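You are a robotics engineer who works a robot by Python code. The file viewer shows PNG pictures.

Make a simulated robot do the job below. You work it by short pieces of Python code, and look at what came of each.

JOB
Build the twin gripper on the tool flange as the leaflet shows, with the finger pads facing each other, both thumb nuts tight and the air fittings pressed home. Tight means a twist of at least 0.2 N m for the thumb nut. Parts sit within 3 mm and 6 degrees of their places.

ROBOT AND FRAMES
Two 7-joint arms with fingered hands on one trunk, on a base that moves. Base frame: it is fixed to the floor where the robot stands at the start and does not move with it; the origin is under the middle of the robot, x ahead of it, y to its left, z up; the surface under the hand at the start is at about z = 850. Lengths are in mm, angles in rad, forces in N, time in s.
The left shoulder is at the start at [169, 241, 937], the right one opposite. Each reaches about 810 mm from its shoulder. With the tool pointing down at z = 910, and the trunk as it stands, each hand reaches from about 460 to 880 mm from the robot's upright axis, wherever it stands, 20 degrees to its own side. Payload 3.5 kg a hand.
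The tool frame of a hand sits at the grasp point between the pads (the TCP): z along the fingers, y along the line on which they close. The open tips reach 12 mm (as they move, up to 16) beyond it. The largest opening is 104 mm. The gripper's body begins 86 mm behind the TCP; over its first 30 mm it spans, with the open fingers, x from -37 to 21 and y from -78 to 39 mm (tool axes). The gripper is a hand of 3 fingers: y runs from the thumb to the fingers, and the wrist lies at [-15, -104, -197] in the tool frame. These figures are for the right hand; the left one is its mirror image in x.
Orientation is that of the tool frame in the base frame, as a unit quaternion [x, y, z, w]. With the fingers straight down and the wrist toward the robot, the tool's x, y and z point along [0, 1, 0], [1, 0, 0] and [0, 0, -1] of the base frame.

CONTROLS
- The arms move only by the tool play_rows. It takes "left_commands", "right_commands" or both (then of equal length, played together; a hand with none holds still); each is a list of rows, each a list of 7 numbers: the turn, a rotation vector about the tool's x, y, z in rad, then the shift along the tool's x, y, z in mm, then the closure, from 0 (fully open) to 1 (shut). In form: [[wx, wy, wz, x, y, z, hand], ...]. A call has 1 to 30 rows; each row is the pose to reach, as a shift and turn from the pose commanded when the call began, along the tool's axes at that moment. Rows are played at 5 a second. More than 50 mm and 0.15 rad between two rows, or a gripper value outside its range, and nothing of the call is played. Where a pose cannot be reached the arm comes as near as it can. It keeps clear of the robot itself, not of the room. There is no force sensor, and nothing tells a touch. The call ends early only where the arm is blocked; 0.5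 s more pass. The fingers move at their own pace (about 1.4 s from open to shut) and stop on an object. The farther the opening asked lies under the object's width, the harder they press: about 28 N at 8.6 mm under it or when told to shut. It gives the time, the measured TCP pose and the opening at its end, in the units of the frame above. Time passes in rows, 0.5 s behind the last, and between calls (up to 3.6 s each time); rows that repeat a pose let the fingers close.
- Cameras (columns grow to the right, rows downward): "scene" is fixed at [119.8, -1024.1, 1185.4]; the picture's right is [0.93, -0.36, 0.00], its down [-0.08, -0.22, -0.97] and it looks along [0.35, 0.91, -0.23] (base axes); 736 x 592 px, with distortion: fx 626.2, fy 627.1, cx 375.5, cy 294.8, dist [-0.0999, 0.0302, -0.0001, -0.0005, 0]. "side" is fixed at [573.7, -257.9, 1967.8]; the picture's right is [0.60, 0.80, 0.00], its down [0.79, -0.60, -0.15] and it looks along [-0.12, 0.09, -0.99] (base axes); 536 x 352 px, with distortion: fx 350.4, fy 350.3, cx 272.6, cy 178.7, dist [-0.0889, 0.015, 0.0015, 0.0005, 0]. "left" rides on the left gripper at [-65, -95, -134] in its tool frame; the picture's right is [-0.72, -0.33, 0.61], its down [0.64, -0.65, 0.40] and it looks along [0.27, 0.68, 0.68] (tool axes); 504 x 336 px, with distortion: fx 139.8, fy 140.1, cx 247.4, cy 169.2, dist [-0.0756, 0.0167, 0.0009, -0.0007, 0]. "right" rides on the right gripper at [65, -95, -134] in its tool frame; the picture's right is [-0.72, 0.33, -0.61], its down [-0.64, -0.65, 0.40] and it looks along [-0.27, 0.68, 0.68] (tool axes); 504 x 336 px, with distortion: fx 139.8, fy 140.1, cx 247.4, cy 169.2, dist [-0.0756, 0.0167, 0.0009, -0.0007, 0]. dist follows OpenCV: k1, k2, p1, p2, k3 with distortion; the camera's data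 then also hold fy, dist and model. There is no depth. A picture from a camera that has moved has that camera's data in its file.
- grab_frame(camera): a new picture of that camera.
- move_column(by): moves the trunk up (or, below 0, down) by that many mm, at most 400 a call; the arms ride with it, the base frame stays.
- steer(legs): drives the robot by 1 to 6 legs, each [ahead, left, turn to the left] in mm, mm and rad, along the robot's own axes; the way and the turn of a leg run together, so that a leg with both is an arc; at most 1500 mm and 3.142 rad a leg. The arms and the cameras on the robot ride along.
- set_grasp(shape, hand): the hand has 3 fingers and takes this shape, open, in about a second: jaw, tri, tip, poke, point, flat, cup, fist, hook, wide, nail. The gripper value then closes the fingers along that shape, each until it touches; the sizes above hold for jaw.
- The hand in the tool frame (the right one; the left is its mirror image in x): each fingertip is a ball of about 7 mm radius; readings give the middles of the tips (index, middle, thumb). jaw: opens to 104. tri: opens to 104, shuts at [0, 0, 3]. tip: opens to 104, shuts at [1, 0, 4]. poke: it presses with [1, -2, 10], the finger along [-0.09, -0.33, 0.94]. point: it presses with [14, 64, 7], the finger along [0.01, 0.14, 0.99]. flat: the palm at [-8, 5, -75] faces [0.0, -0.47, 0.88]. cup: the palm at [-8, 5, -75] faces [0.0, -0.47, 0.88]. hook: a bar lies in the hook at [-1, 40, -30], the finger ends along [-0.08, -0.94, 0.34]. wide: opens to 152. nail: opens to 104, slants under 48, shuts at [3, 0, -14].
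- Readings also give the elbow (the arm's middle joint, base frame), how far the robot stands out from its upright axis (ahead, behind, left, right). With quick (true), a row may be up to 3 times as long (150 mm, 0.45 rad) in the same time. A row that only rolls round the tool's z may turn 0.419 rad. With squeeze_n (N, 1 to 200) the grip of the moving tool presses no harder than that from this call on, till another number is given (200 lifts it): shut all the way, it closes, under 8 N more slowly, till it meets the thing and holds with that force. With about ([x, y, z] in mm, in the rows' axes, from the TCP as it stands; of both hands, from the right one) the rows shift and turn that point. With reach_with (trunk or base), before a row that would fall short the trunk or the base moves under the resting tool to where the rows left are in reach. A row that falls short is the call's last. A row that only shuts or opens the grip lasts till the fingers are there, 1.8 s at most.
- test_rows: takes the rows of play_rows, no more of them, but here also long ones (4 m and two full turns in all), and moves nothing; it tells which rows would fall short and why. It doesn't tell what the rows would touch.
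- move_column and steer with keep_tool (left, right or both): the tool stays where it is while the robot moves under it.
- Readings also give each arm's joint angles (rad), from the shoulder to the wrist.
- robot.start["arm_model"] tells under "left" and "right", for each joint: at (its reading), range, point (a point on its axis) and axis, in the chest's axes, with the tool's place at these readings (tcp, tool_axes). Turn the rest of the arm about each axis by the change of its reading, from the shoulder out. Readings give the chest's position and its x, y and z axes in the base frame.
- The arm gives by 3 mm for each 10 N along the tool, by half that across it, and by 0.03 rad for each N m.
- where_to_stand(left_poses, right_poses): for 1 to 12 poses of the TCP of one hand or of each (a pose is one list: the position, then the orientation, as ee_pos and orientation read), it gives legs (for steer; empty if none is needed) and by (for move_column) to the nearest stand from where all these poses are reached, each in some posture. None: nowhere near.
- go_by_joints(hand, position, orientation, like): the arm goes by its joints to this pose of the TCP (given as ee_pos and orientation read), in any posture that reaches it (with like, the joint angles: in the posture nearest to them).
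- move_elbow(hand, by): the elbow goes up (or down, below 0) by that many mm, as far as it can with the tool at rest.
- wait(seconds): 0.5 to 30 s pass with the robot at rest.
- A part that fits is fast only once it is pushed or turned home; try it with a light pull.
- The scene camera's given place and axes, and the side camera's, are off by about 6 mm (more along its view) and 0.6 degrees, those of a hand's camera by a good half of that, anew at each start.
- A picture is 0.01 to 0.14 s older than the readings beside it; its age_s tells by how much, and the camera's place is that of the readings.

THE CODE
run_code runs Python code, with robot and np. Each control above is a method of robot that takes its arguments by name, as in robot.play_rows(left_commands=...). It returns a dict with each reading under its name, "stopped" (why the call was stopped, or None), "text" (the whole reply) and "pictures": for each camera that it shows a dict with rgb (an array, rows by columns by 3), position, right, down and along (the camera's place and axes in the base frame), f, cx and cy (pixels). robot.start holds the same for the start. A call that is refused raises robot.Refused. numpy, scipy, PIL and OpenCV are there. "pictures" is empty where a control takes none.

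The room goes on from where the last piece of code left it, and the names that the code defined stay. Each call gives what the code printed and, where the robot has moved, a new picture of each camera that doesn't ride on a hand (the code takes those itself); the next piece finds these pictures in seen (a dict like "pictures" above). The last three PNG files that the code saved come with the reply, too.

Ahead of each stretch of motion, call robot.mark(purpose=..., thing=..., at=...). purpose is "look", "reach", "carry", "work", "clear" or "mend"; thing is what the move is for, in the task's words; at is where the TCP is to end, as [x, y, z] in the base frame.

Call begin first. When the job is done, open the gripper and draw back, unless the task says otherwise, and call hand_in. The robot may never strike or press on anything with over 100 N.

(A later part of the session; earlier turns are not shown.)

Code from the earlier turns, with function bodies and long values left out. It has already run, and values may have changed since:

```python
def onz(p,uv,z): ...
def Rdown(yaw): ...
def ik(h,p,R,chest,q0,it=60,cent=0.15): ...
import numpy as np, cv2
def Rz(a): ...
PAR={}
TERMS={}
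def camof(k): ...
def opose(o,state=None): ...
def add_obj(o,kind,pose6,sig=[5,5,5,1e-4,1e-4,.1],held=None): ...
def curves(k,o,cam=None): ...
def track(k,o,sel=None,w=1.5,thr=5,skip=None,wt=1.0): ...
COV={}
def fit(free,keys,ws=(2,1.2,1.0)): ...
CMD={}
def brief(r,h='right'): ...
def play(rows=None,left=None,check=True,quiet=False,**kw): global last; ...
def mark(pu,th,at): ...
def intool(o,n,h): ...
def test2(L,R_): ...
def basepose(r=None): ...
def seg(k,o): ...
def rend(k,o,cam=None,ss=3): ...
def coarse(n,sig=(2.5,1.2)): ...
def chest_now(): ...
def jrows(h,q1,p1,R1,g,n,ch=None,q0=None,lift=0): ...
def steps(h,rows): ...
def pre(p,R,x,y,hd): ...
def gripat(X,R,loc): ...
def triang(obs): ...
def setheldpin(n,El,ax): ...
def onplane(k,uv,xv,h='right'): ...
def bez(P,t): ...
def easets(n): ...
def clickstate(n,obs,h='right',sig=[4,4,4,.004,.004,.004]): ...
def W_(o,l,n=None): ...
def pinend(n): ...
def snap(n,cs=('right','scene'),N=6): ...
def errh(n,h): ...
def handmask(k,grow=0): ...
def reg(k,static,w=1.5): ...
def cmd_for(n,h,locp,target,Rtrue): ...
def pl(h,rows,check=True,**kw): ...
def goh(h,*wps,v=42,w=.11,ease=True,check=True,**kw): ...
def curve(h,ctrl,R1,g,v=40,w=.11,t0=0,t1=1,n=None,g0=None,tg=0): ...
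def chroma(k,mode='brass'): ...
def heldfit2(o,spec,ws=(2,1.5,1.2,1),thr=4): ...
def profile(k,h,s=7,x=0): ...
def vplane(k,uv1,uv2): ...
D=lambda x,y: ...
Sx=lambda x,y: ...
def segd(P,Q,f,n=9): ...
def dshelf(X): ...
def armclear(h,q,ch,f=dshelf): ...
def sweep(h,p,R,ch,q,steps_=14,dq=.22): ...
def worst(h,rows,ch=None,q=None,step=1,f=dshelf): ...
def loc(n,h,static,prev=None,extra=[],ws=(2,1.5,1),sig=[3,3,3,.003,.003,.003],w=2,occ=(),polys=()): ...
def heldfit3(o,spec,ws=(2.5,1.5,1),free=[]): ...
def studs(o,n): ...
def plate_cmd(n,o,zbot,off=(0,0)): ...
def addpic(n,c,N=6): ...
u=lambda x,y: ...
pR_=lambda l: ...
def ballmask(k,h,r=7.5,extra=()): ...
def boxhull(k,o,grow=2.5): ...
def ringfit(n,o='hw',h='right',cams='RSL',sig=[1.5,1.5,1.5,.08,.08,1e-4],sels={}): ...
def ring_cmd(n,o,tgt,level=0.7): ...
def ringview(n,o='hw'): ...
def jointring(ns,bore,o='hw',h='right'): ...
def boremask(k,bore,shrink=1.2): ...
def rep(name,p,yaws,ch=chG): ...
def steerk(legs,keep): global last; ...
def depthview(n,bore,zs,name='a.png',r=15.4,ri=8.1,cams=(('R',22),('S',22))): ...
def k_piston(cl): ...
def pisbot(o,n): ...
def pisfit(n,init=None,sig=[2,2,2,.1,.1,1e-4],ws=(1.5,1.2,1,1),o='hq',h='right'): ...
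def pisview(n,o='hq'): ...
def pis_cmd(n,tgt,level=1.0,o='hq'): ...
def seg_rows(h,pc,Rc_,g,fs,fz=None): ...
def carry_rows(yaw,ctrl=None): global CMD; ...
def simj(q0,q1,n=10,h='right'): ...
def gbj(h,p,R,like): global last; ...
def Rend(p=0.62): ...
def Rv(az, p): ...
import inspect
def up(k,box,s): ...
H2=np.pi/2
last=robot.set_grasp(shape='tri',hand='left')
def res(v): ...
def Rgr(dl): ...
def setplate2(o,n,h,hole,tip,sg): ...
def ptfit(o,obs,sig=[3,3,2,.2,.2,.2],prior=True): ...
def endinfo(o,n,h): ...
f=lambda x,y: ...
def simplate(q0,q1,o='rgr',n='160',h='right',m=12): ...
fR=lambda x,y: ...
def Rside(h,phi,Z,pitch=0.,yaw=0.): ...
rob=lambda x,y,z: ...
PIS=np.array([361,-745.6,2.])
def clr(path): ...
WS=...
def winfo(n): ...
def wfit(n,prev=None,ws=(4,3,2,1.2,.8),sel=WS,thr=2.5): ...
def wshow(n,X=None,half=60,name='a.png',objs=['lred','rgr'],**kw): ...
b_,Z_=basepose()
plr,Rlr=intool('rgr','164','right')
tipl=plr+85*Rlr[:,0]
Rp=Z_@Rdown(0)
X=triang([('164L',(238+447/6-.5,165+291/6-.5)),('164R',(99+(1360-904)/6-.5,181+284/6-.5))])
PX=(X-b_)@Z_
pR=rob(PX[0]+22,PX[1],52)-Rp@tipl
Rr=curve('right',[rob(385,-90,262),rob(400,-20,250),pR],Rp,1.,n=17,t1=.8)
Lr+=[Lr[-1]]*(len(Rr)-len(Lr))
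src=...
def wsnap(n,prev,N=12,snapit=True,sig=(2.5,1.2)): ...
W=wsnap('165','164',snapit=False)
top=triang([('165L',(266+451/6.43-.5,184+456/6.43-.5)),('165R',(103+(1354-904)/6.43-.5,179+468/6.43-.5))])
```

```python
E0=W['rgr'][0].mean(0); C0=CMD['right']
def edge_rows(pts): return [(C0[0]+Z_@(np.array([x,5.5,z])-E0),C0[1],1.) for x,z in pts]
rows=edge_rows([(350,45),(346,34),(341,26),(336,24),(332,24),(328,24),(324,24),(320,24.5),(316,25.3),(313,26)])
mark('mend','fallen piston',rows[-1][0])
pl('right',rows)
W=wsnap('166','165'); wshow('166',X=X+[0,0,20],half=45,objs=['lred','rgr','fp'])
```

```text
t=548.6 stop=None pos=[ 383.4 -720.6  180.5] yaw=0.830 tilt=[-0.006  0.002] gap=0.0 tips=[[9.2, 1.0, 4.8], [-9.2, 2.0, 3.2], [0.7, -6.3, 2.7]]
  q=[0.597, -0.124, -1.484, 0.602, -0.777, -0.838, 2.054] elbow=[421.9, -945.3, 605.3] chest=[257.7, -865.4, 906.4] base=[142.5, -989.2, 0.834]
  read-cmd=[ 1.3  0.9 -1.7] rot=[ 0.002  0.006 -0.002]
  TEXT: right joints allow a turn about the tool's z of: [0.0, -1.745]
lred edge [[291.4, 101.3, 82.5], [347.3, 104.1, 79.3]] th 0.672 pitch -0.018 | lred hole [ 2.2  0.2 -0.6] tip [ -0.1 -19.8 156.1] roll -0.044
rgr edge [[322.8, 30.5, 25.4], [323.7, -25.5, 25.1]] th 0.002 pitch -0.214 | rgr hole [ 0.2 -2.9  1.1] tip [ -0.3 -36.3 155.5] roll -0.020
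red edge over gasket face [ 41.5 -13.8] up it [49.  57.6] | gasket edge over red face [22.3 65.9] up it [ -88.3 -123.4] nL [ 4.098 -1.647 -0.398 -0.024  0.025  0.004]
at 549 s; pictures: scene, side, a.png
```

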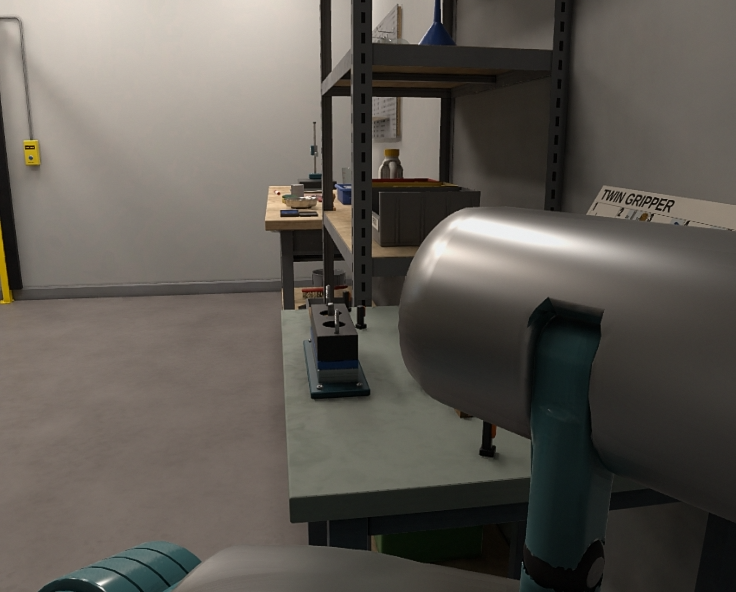

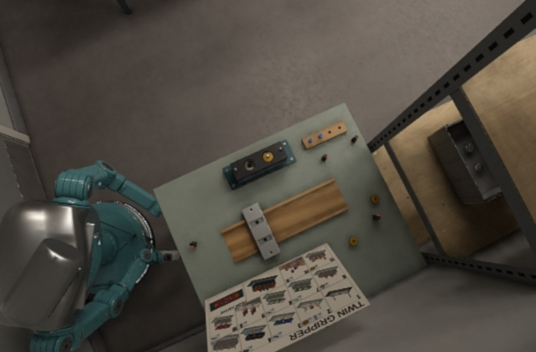

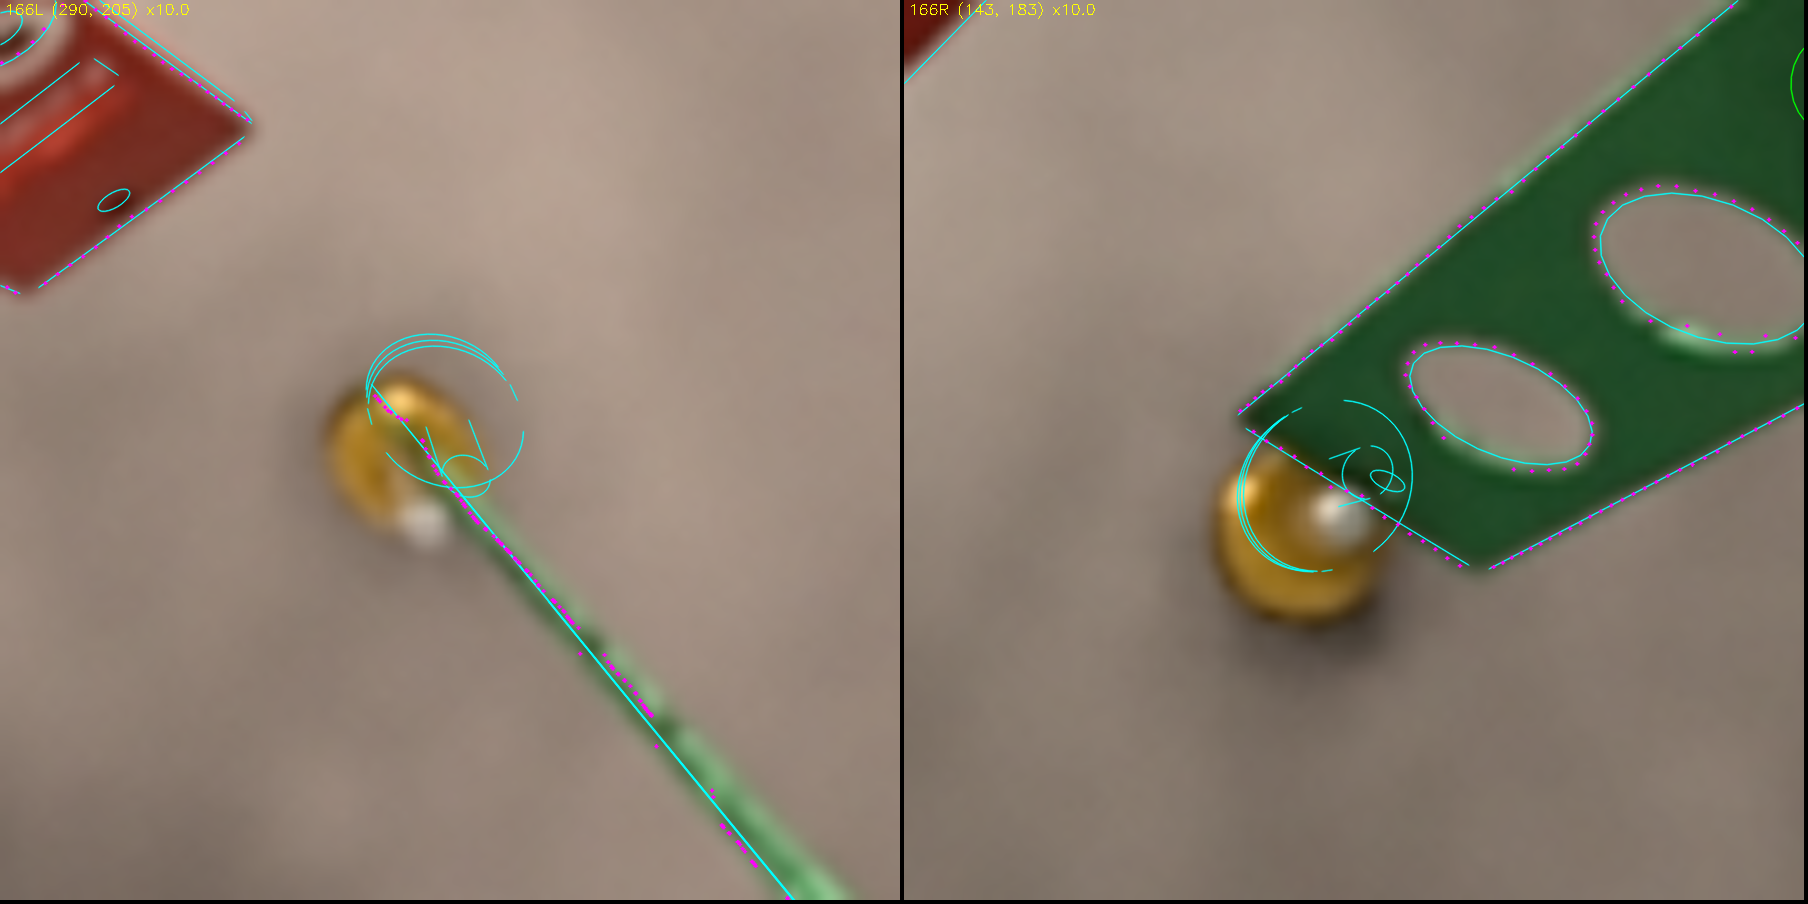

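```python
GR_FREE=PAR['o:rgr'].copy()
c=camof('166R'); top2=onz(c,[(143+(1340-904)/10-.5,183+517/10-.5)],29.5)[0]; disc2=onz(c,[(143+(1302-904)/10-.5,183+537/10-.5)],3)[0]
print(((top2-b_)@Z_).round(1),((disc2-b_)@Z_).round(1))
c=camof('165R'); print(((onz(c,[(128+(1357-904)/10-.5,204+478/10-.5)],29.5)[0]-b_)@Z_).round(1),((onz(c,[(128+(1325-904)/10-.5,204+480/10-.5)],3)[0]-b_)@Z_).round(1))
def inh(hole,tip,roll=0.):
    a=np.array(tip,float)-hole; a/=np.linalg.norm(a); nrm=np.array([0,-1.,0])-a*(-a[1]); nrm/=np.linalg.norm(nrm); R=np.stack([a,np.cross(nrm,a),nrm],1); return np.array(hole)+73*a,R
INH={'right':inh([-.5,-1.7,3],[1,-45,155]),'left':inh([-1.5,-3.5,1],[0,-15,158])}
def tool_for(h,E,th,yaw,I=None):
    """robot frame; E middle of the top-face end edge, th tilt inward, yaw of the V"""
    s=1 if h=='left' else -1; ax=Rz(yaw)@np.array([0,-s*np.sin(th),-np.cos(th)]); nr=Rz(yaw)@np.array([0,-s*np.cos(th),np.sin(th)]); Rp_=np.stack([ax,np.cross(nr,ax),nr],1)
    pl_,Rl=(I or INH)[h]; R=Rp_@Rl.T; return np.array(E,float)-85*ax-R@pl_,R
ch=chest_now(); chF=((ch[0]-b_)@Z_,Z_.T@ch[1])
def chk(h,E,th,yaw,I=None):
    p,R=tool_for(h,E,th,yaw,I); q,e,mm,P_=ik(h,p,R,chF,[.4,0,-.7,.8,-.2,-.7,2.3],60,.05); s=1 if h=='right' else -1
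    print(h,np.round(E),round(th,2),round(yaw,2),'tcp',p.round(),q.round(2),round(e,1),'wrist',P_[5].round(),'cam',(p+R@[65*s,-95,-134]).round())
C_=np.array([318,4.5,0])
for yl,yr in ((.5,.8),(.4,.6)):
    ul=Rz(yl)@[0,1,0]; ur=Rz(yr)@[0,1,0]
    chk('left',C_+16*ul+[0,0,0],.6,yl); chk('right',C_-6*ur+[0,0,25],.65,yr); chk('right',C_+45*ur+[0,0,27],.65,yr); chk('left',C_+55*ul+[0,0,10],.6,yl)
C2=np.array([298,23,0])
for y_ in (-.35,-.5):
    u=Rz(y_)@[0,1,0]; chk('left',C2+20*u,.6,y_); chk('right',C2-20*u-[0,0,2],.68,y_); chk('left',C2-20*u,.7,y_); chk('right',C2+20*u-[0,0,2],.8,y_)
```

```text
[318.1   4.7  29.5] [316.7   3.4   3. ]
[326.8   5.3  29.5] [326.    5.2   3. ]
left [310.  19.   0.] 0.6 0.5 tcp [265.  99. 129.] [ 0.26 -0.28  0.03  0.69 -0.7  -0.6   2.6 ] 0.0 wrist [245.  99. 352.] cam [327. 117. 294.]
right [322.   0.  25.] 0.65 0.8 tcp [393. -68. 153.] [ 0.73 -0.19 -0.96  0.34 -0.28 -0.7   1.96] 0.0 wrist [366. -60. 375.] cam [411.   8. 312.]
right [286.  36.  27.] 0.65 0.8 tcp [357. -32. 155.] [ 0.67 -0.26 -0.99  0.32 -0.39 -0.74  2.08] 0.0 wrist [329. -24. 377.] cam [374.  43. 314.]
left [292.  53.  10.] 0.6 0.5 tcp [246. 133. 139.] [ 0.12 -0.22  0.01  0.91 -0.54 -0.64  2.44] 0.0 wrist [227. 133. 362.] cam [309. 151. 304.]
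left [312.  19.   0.] 0.6 0.4 tcp [274. 104. 129.] [ 0.27 -0.23 -0.05  0.7  -0.63 -0.62  2.52] 0.0 wrist [255. 106. 352.] cam [339. 116. 294.]
right [321.  -0.  25.] 0.65 0.6 tcp [377. -81. 153.] [ 0.62 -0.12 -0.85  0.53 -0.33 -0.81  2.07] 0.0 wrist [352. -68. 375.] cam [410. -11. 312.]
right [293.  42.  27.] 0.65 0.6 tcp [349. -39. 155.] [ 0.62 -0.23 -0.9   0.4  -0.42 -0.81  2.2 ] 0.0 wrist [323. -26. 377.] cam [381.  31. 314.]
left [297.  55.  10.] 0.6 0.4 tcp [259. 140. 139.] [ 0.15 -0.17 -0.06  0.91 -0.48 -0.67  2.37] 0.0 wrist [240. 141. 362.] cam [323. 152. 304.]
left [305.  42.   0.] 0.6 -0.35 tcp [335. 129. 129.] [ 0.49  0.   -0.61  0.63 -0.19 -0.66  1.99] 0.0 wrist [322. 143. 352.] cam [390.  94. 294.]
right [291.   4.  -2.] 0.68 -0.35 tcp [257. -92. 123.] [ 0.44 -0.28 -0.18  0.34 -0.85 -0.67  2.87] 0.0 wrist [251. -70. 345.] cam [331. -82. 283.]
left [291.   4.   0.] 0.7 -0.35 tcp [326. 104. 120.] [ 0.59 -0.06 -0.69  0.36 -0.01 -0.48  1.93] 0.0 wrist [321. 138. 341.] cam [386.  84. 284.]
right [305.  42.  -2.] 0.8 -0.35 tcp [265. -68. 110.] [ 0.56 -0.29  0.54  0.08 -1.65 -0.43  3.  ] 31.6 wrist [241. -85. 340.] cam [333. -76. 273.]
left [308.  41.   0.] 0.6 -0.5 tcp [351. 123. 129.] [ 0.57 -0.   -0.74  0.54 -0.11 -0.62  1.9 ] 0.0 wrist [340. 138. 352.] cam [400.  79. 294.]
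right [288.   5.  -2.] 0.68 -0.5 tcp [240. -84. 123.] [ 0.44 -0.31 -0.03  0.28 -0.99 -0.63  3.  ] 8.8 wrist [237. -62. 346.] cam [315. -85. 283.]
left [288.   5.   0.] 0.7 -0.5 tcp [338.  98. 120.] [ 0.67 -0.08 -0.88  0.27  0.15 -0.45  1.82] 4.0 wrist [336. 134. 344.] cam [394.  70. 284.]
right [308.  41.  -2.] 0.8 -0.5 tcp [252. -62. 110.] [ 0.39 -0.4   0.73  0.45 -1.48 -0.4   2.73] 70.3 wrist [223. -98. 338.] cam [318. -80. 273.]
at 549 s; pictures: none, as the robot has not moved
```

```python
C_=np.array([317.5,4.3,0]); yl,yr=.55,.75; ul=Rz(yl)@[0,1,0]; ur=Rz(yr)@[0,1,0]
def wcmd(h,E,th,yaw,I=None,off=None):
    p,R=tool_for(h,E,th,yaw,I); b,Z=basepose(); return b+Z@p-(OFF[h] if off is None else off),Z@R
OFF={'right':errh('166','right'),'left':errh('165','left')}; print(OFF)
n=14; ts=easets(n)
Rr=[]; Lr=[]
for t in ts:
    y_=H2+(yr-H2)*np.clip((t-.1)/.9,0,1); u=Rz(y_)@[0,1,0]; d=-5+23*min(1,t*4); th=.29+(.56-.29)*t
    Rr.append((*wcmd('right',C_-d*u+[0,0,26+3*np.sin(np.pi*t)],th,y_),1.))
pL,RLn=wcmd('left',C_+27*ul+[0,0,7],.6,yl)
Lr=curve('left',[(CMD['left'][0]+pL)/2+[0,0,15]+Z_@[-15,15,0],pL],RLn,1.,n=n)
print(steps('left',Lr),steps('right',Rr),np.linalg.norm(Rr[0][0]-CMD['right'][0]))
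if test2(Lr,Rr): play(Rr,left=Lr,check=False,quiet=True); brief(last); brief(last,'left')
PAR['o:rgr'][:]=GR_FREE
snap('167',('right','left'),N=12); setplate2('rgr','167','right',[-.5,-1.7,3],[1,-44,155],1); setplate2('lred','167','left',[-1.5,-3.5,1],[0,-15,158],1)
PAR['n:164:left'][:]=[0,-3,0,0,0,0]
W=wsnap('167','164',snapit=False); XP=b_+Z_@C_; wshow('167',X=XP+[0,0,20],half=55)
```

```text
{'right': array([ 1.282, -0.508, -1.488]), 'left': array([ 0.419, -5.201, -0.794])}
(np.float64(10.624001596069075), np.float64(0.04262710876666279)) (np.float64(11.175199012435316), np.float64(0.07316216302978741)) 5.648963519214798
TEST left hand would fall short: row 12, 13, 14 (row 12: the arm would meet the robot's body; short by 4.0 mm and 0.017 rad; no clear posture reaches the last pose from here; it does with the base 0.0 mm ahead and -100.0 to the left; with reach_with the robot looks for a place from which the rows are in reach)
left fingertips at the last pose, as now bent (base frame): [[232.0, -723.0, 130.0], [229.0, -736.0, 130.0], [240.0, -731.0, 138.0]]
right fingertips at the last pose, as now bent (base frame): [[456.0, -741.0, 158.0], [457.0, -759.0, 159.0], [450.0, -749.0, 162.0]]
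lred edge [[291.3, 101.7, 82.1], [347.2, 103.9, 79.4]] th 0.673 pitch -0.018 | lred hole [ 2.1 -1.  -3.2] tip [ -0.6 -20.3 153.5] roll -0.025
rgr edge [[322.7, 30.5, 25.2], [323.4, -25.4, 24.8]] th 0.005 pitch -0.219 | rgr hole [-0.1 -2.3  1.5] tip [ -0.3 -36.4 155.8] roll -0.015
red edge over gasket face [ 42.2 -13. ] up it [48.4 57.9] | gasket edge over red face [22.1 65.7] up it [ -88.4 -123.6] nL [ 4.009 -2.015 -3.55  -0.031  0.024  0.006]
at 549 s; pictures: scene, side, a.png
```

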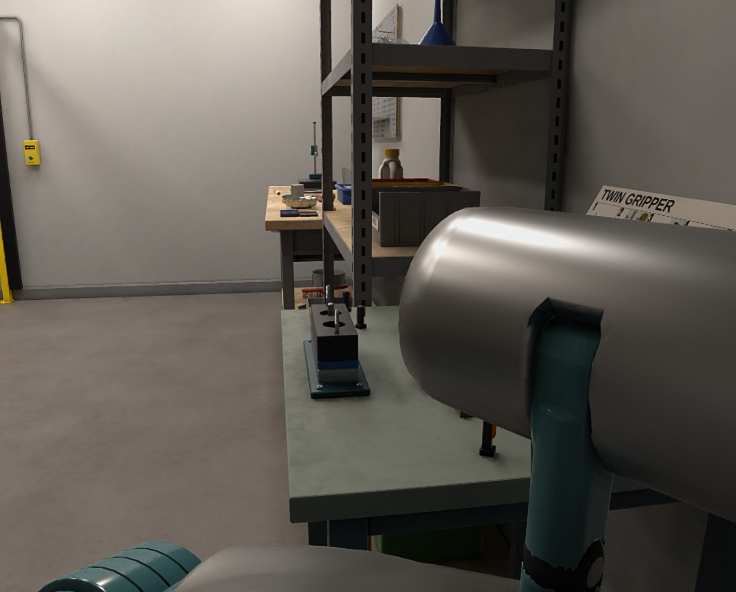

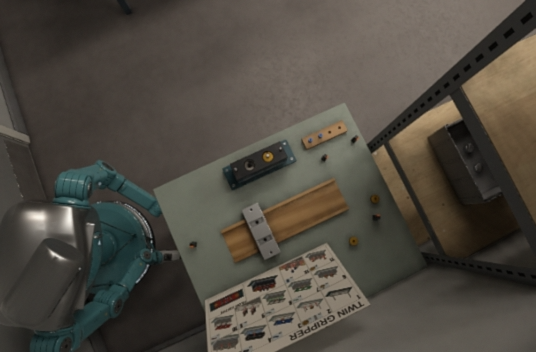

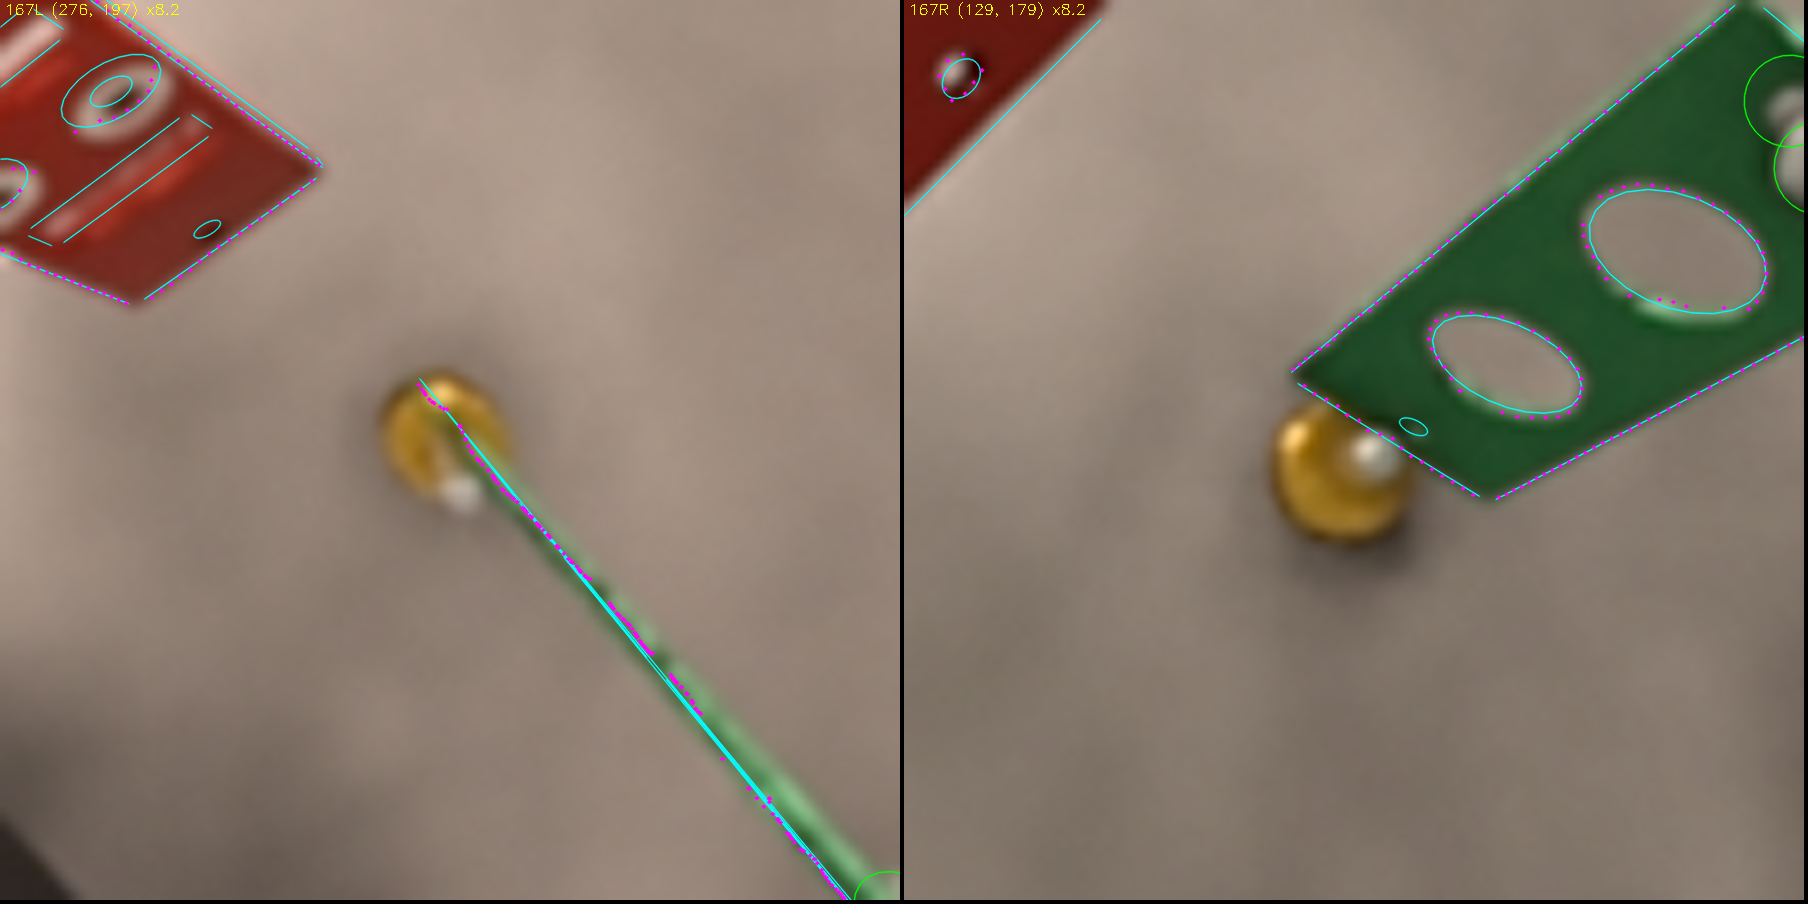

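```python
OFF['left']=np.array([0,-3.,0])
def plan_tip(yl,yr,n=14):
    ul=Rz(yl)@[0,1,0]; Rr=[]
    for t in easets(n):
        y_=H2+(yr-H2)*np.clip((t-.1)/.9,0,1); u=Rz(y_)@[0,1,0]; d=-5+23*min(1,t*4); th=.29+(.56-.29)*t
        Rr.append((*wcmd('right',C_-d*u+[0,0,26+3*np.sin(np.pi*t)],th,y_),1.))
    pL,RLn=wcmd('left',C_+27*ul+[0,0,7],.6,yl)
    return curve('left',[(CMD['left'][0]+pL)/2+[0,0,15]+Z_@[0,15,0],pL],RLn,1.,n=n),Rr
for yl in (.45,.38,.3):
    Lr,Rr=plan_tip(yl,.68); ul=Rz(yl)@[0,1,0]
    ext=[(*wcmd('left',C_+d*ul+[0,0,z],.6,yl),1.) for d,z in ((20,3),(12,1),(12,-1),(30,3),(50,15))]
    ok=test2(Lr+ext,Rr+[Rr[-1]]*5); print(yl,ok)
    if ok: break
```

```text
TEST left hand would fall short: row 14, 15, 16, 17, 18, 19 (row 14: the arm would meet the robot's body; short by 5.0 mm and 0.017 rad; no clear posture reaches the last pose from here; it does with the base 0.0 mm ahead and -100.0 to the left; it does with the tool turned by [-0.209, -0.14, -0.087] rad about the base axes; with reach_with the robot looks for a place from which the rows are in reach)
left fingertips at the last pose, as now bent (base frame): [[213.0, -706.0, 137.0], [209.0, -720.0, 137.0], [220.0, -716.0, 145.0]]
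right fingertips at the last pose, as now bent (base frame): [[456.0, -748.0, 158.0], [457.0, -766.0, 159.0], [450.0, -756.0, 162.0]]
0.45 False
0.38 True
at 549 s; pictures: scene, side
```

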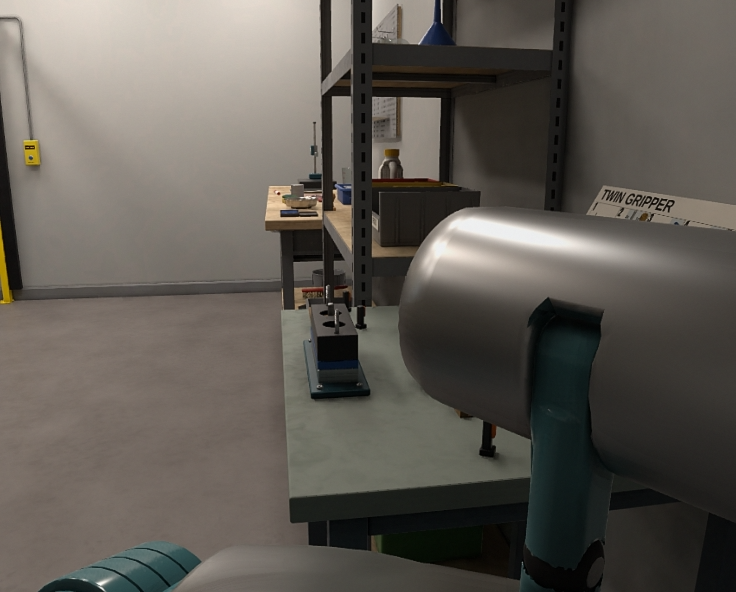

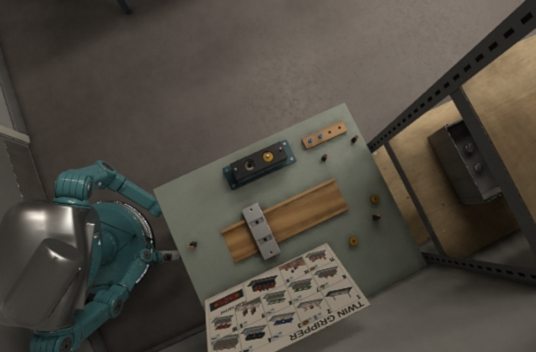

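```python
yl,yr=.38,.68; ul=Rz(yl)@[0,1,0]; ur=Rz(yr)@[0,1,0]
play(Rr,left=Lr,check=False,quiet=True); brief(last); brief(last,'left')
snap('168',('right','left'),N=12); setplate2('rgr','168','right',[-.5,-1.7,3],[1,-44,155],1); setplate2('lred','168','left',[-1.5,-3.5,1],[0,-15,158],1)
W=wsnap('168','164',snapit=False); wshow('168',X=XP+[0,0,20],half=55)
```

```text
t=552.0 stop=None pos=[ 457.1 -757.1  162.1] yaw=-0.061 tilt=[-0.288  0.009] gap=0.0 tips=[[9.2, 1.0, 4.8], [-9.2, 2.0, 3.2], [0.1, -6.9, 2.1]]
  q=[0.731, -0.077, -1.363, 0.564, -0.07, -0.916, 2.271] elbow=[460.1, -920.5, 608.0] chest=[257.5, -865.6, 906.9] base=[142.5, -989.2, 0.834]
  read-cmd=[ 1.  -0.4 -1.7] rot=[ 0.001  0.01  -0.003]
  TEXT: left joints allow a turn about the tool's z of: [0.0, -1.047] | right joints allow a turn about the tool's z of: [0.175, -1.222]
t=552.0 stop=None pos=[ 240.8 -710.1  137.1] yaw=2.785 tilt=[ 0.473 -0.165] gap=0.0 tips=[[-11.9, 5.0, 3.6], [9.2, 5.2, 3.9], [0.3, -6.2, 2.3]]
  q=[0.262, -0.047, -0.483, 0.813, -0.344, -0.749, 2.697] elbow=[83.9, -741.7, 599.1] chest=[257.5, -865.6, 906.9] base=[142.5, -989.2, 0.834]
  read-cmd=[ 0.3 -2.1  0.6] rot=[0.001 0.002 0.003]
  TEXT: left joints allow a turn about the tool's z of: [0.0, -1.047] | right joints allow a turn about the tool's z of: [0.175, -1.222]
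lred edge [[275.8, 13.6, 7.5], [327.6, 34.7, 5.0]] th 0.570 pitch 0.211 | lred hole [-0.7 -5.2  2.5] tip [  5.8 -18.3 159.8] roll -0.030
rgr edge [[307.6, -28.0, 23.1], [352.1, 6.0, 22.4]] th 0.450 pitch -0.366 | rgr hole [-0.9 -0.1  4.9] tip [  1.1 -40.9 157.6] roll 0.027
red edge over gasket face [36.4 22.9] up it [-40.7 -34.6] | gasket edge over red face [50.9 39.7] up it [-14.8  -5.2] nL [ 1.253 -1.344  0.35   0.006  0.011 -0.004]
at 552 s; pictures: scene, side, a.png
```

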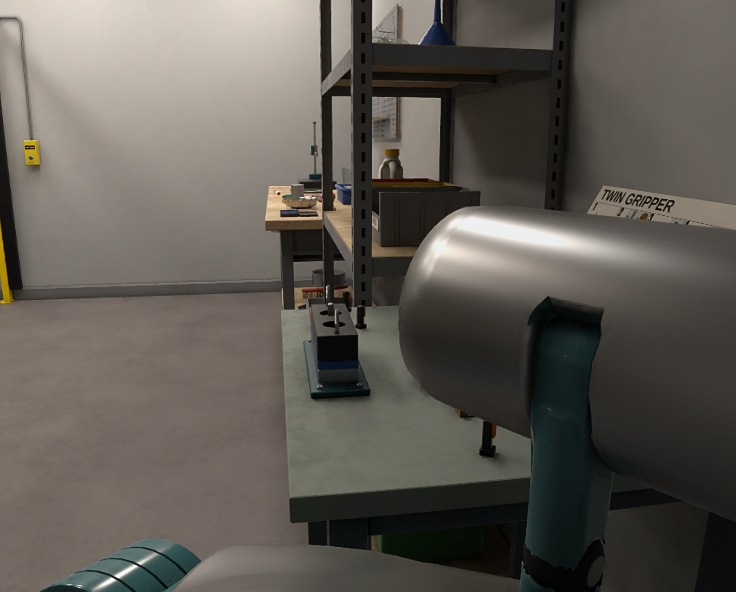

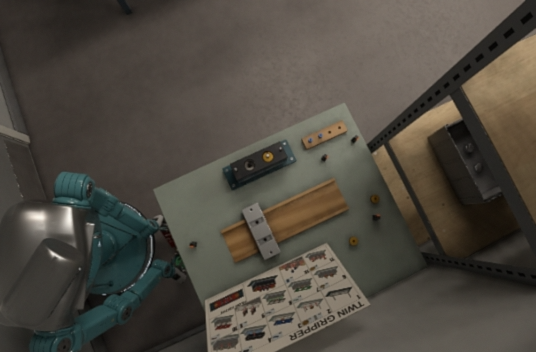

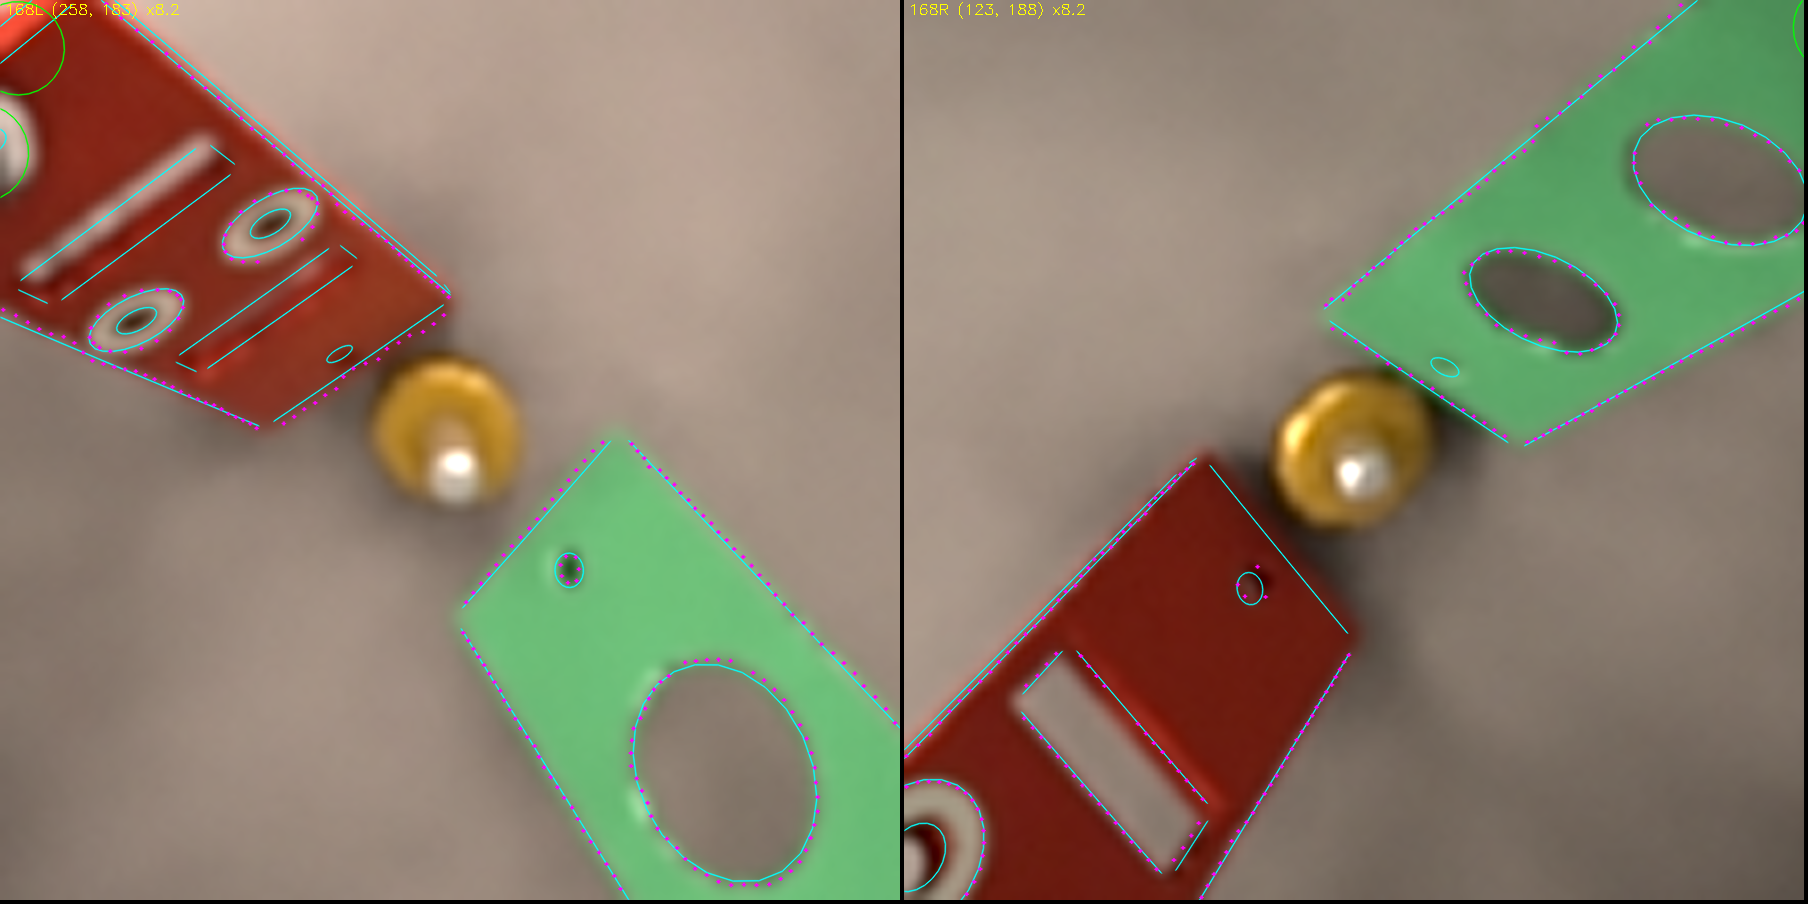

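```python
sc=900/110
def pxL(n,o,x,y,s): return (n+'L',(o[0]+x/s-.5,o[1]+y/s-.5))
def pxR(n,o,x,y,s): return (n+'R',(o[0]+(x-904)/s-.5,o[1]+y/s-.5))
top=triang([pxL('168',(258,183),455,478,sc),pxR('168',(123,188),1363,474,sc)]); print(((top-b_)@Z_).round(1))
add_obj('fp','piston',np.r_[top,0,0,0],[3,3,6,1e-4,1e-4,1e-4])
for k in [k for k in TERMS if k[1]=='fp']: del TERMS[k]
for k in ('168L','168R'): track(k,'fp',w=1.5,thr=2.5,sel='o|r')
fit(['o:fp'],[('168L','fp'),('168R','fp')],ws=(1.5,1,.8)); print(((opose('fp')[0]-b_)@Z_).round(1),COV['o:fp'].round(2))
wshow('168',X=XP+[0,0,20],half=35,objs=['lred','rgr','fp'])
```

```text
[317.1   4.4  29. ]
[316.4   4.3  28.5] [0.16 0.22 0.64 0.   0.   0.  ]
at 552 s; pictures: a.png
```

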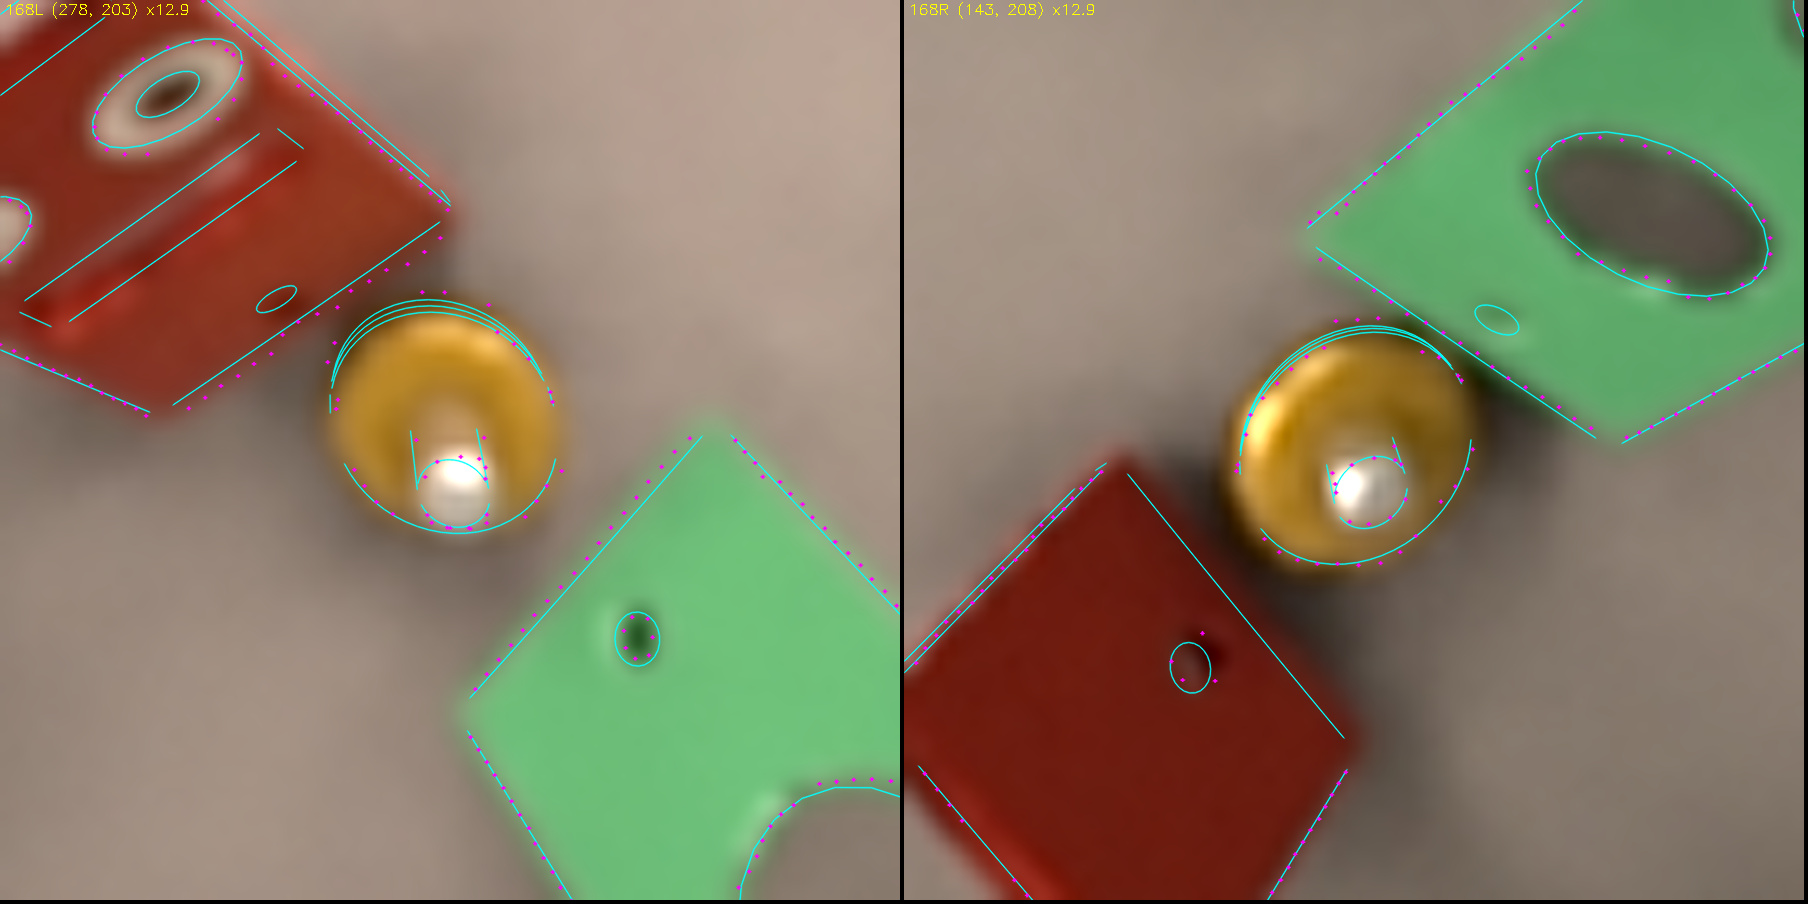

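```python
CL0=CMD['left']; CR0=CMD['right']; el=Rz(yl)@[1,0,0]
def Lrow(s,z,f=6): return (CL0[0]+Z_@(-s*ul+f*el+[0,0,z]),CL0[1],1.)
def Rrow(s,z): return (CR0[0]+Z_@(s*ur+[0,0,z]),CR0[1],1.)
Lr=[Lrow(2,-2,2),Lrow(5,-4.5,5),Lrow(8,-5.5),Lrow(9,-6)]; Rr=[Rrow(*v) for v in ((3,0),(8,.5),(12,1),(15,1),(19,2),(23,3.5),(27,5),(31,6),(35,7),(39,8),(42,8.5))]
Lr+=[Lr[-1]]*(len(Rr)-len(Lr))
if test2(Lr,Rr): play(Rr,left=Lr,check=False,quiet=True); brief(last); brief(last,'left')
W=wsnap('169','168'); wshow('169',X=XP+[0,0,20],half=40,objs=['lred','rgr','fp'])
```

```text
t=554.7 stop=None pos=[ 414.6 -754.5  168.9] yaw=-0.058 tilt=[-0.282  0.008] gap=0.0 tips=[[9.2, 1.0, 4.8], [-9.2, 2.0, 3.2], [0.1, -6.9, 2.1]]
  q=[0.688, -0.131, -1.379, 0.585, -0.126, -0.988, 2.327] elbow=[438.0, -920.7, 608.4] chest=[258.1, -864.5, 907.2] base=[142.5, -989.2, 0.834]
  read-cmd=[ 0.4 -0.3 -3.4] rot=[0.002 0.004 0.   ]
  TEXT: left joints allow a turn about the tool's z of: [0.175, -0.873] | right joints allow a turn about the tool's z of: [0.175, -1.396]
t=554.7 stop=None pos=[ 249.1 -707.4  130.7] yaw=2.785 tilt=[ 0.471 -0.166] gap=0.0 tips=[[-9.1, 5.5, 3.4], [11.1, 4.9, 3.0], [-0.6, -6.1, 1.9]]
  q=[0.353, -0.03, -0.642, 0.703, -0.265, -0.73, 2.805] elbow=[99.9, -720.0, 596.4] chest=[258.1, -864.5, 907.2] base=[142.5, -989.2, 0.834]
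  read-cmd=[-2.  -1.9  0.2] rot=[0.001 0.004 0.002]
  TEXT: left joints allow a turn about the tool's z of: [0.175, -0.873] | right joints allow a turn about the tool's z of: [0.175, -1.396]
lred edge [[293.0, 7.5, 2.6], [345.0, 28.2, 3.3]] th 0.605 pitch 0.282 | lred hole [-0.8 -2.2  3.1] tip [ -3.3 -23.8 159.6] roll 0.016
rgr edge [[298.9, -10.9, 21.0], [340.6, 26.4, 23.7]] th 0.338 pitch -0.246 | rgr hole [-0.2  0.5  2.1] tip [  5.  -18.5 158.9] roll -0.061
red edge over gasket face [ 8.8 -9.5] up it [-24.3 -18.3] | gasket edge over red face [26.5 12.3] up it [ 3.2 16.3] nL [ 1.474 -0.744  0.166 -0.009  0.021 -0.001]
at 555 s; pictures: scene, side, a.png
```

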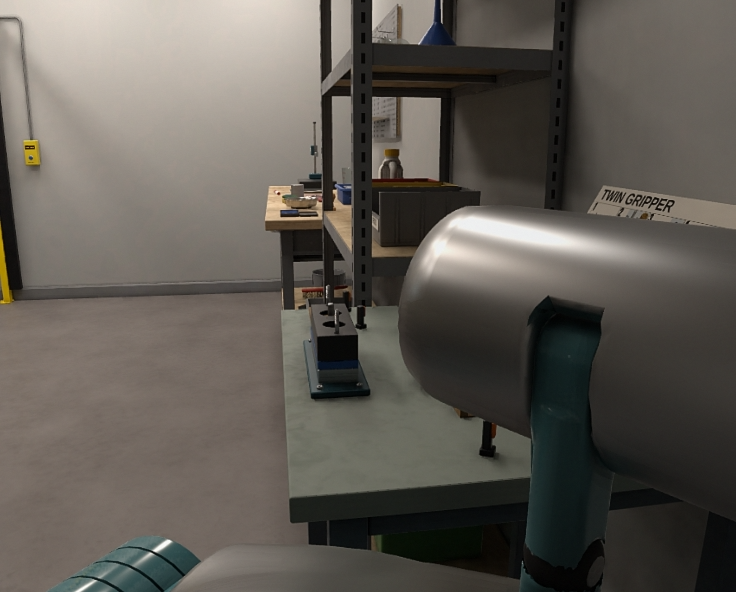

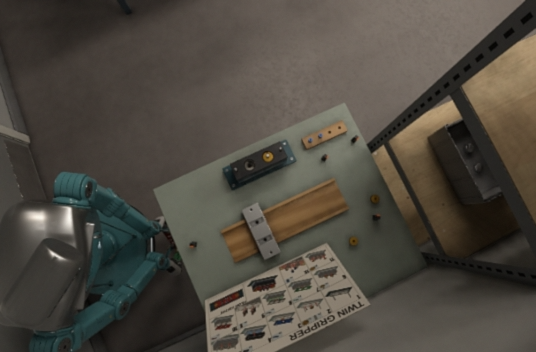

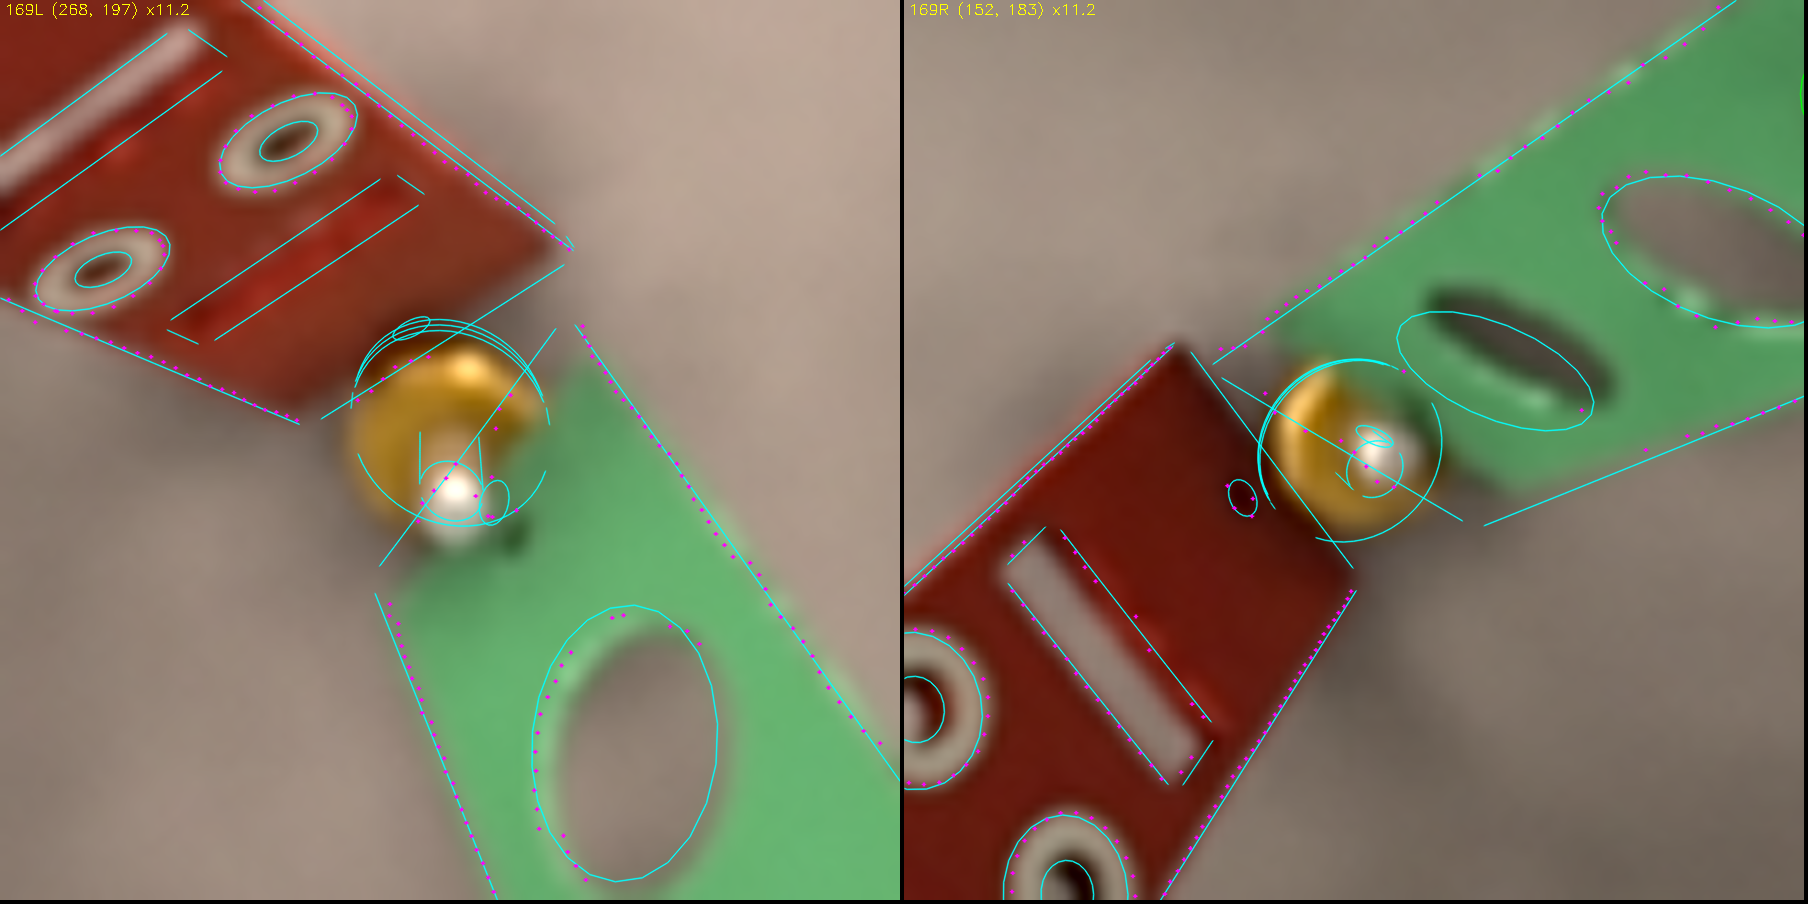

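```python
sc=11.25; oL=(268,197); oR=(152,183)
def P2(t,X): return (t[0],X,t[1])
setplate2('rgr','169','right',[-.5,-1.7,3],[3,-8,161],1); setplate2('lred','169','left',[-1.5,-3.5,1],[0,-15,158],1)
PAR['n:169:left'][:]=PAR['n:168:left']
ptfit('rgr',[P2(pxR('169',oR,1517,492,sc),(85,28,0)),P2(pxR('169',oR,1270,330,sc),(85,-28,0)),P2(pxR('169',oR,1520,352,sc),(30,0,0)),P2(pxL('169',oL,590,352,sc),(85,-28,0)),P2(pxL('169',oL,515,535,sc),(73,0,0))],sig=[2,2,1,.3,.3,.3])
WS2=dict(WS); WS2[('R','lred')]='t\\+y|t-y|po|sA|sB|h\\+'
W=wfit('169',None,ws=(1.2,1,.8))
top=triang([pxL('169',oL,456,500,sc),pxR('169',oR,1383,456,sc)]); print(((top-b_)@Z_).round(1))
wshow('169',X=XP+[0,0,20],half=55,objs=['lred','rgr'])
```

```text
rgr [ -1.194  -5.053 -76.778   1.535   0.043  -1.537] [ 0.3  0.6 -1.5  0.2 -0.1  0.   0.4  0.7  0.5  0.8 -0.  -0.2 -0.9  0.   0.1  0.2]
lred edge [[290.9, 10.9, 2.9], [342.8, 32.0, 3.1]] th 0.583 pitch 0.265 | lred hole [-1.2 -1.8  0.5] tip [ -0.7 -19.3 157.6] roll -0.005
rgr edge [[301.4, -19.7, 17.5], [344.5, 16.1, 17.7]] th 0.258 pitch -0.211 | rgr hole [ 0.2 -1.6  2.9] tip [  1.5  -8.1 160.8] roll -0.013
red edge over gasket face [23.9  7.9] up it [-23.7 -18.2] | gasket edge over red face [34.8 21. ] up it [-6.8  3. ] nL [ 1.801 -1.355  0.359  0.008  0.013 -0.002]
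[318.2   2.6  28.7]
at 555 s; pictures: a.png
```

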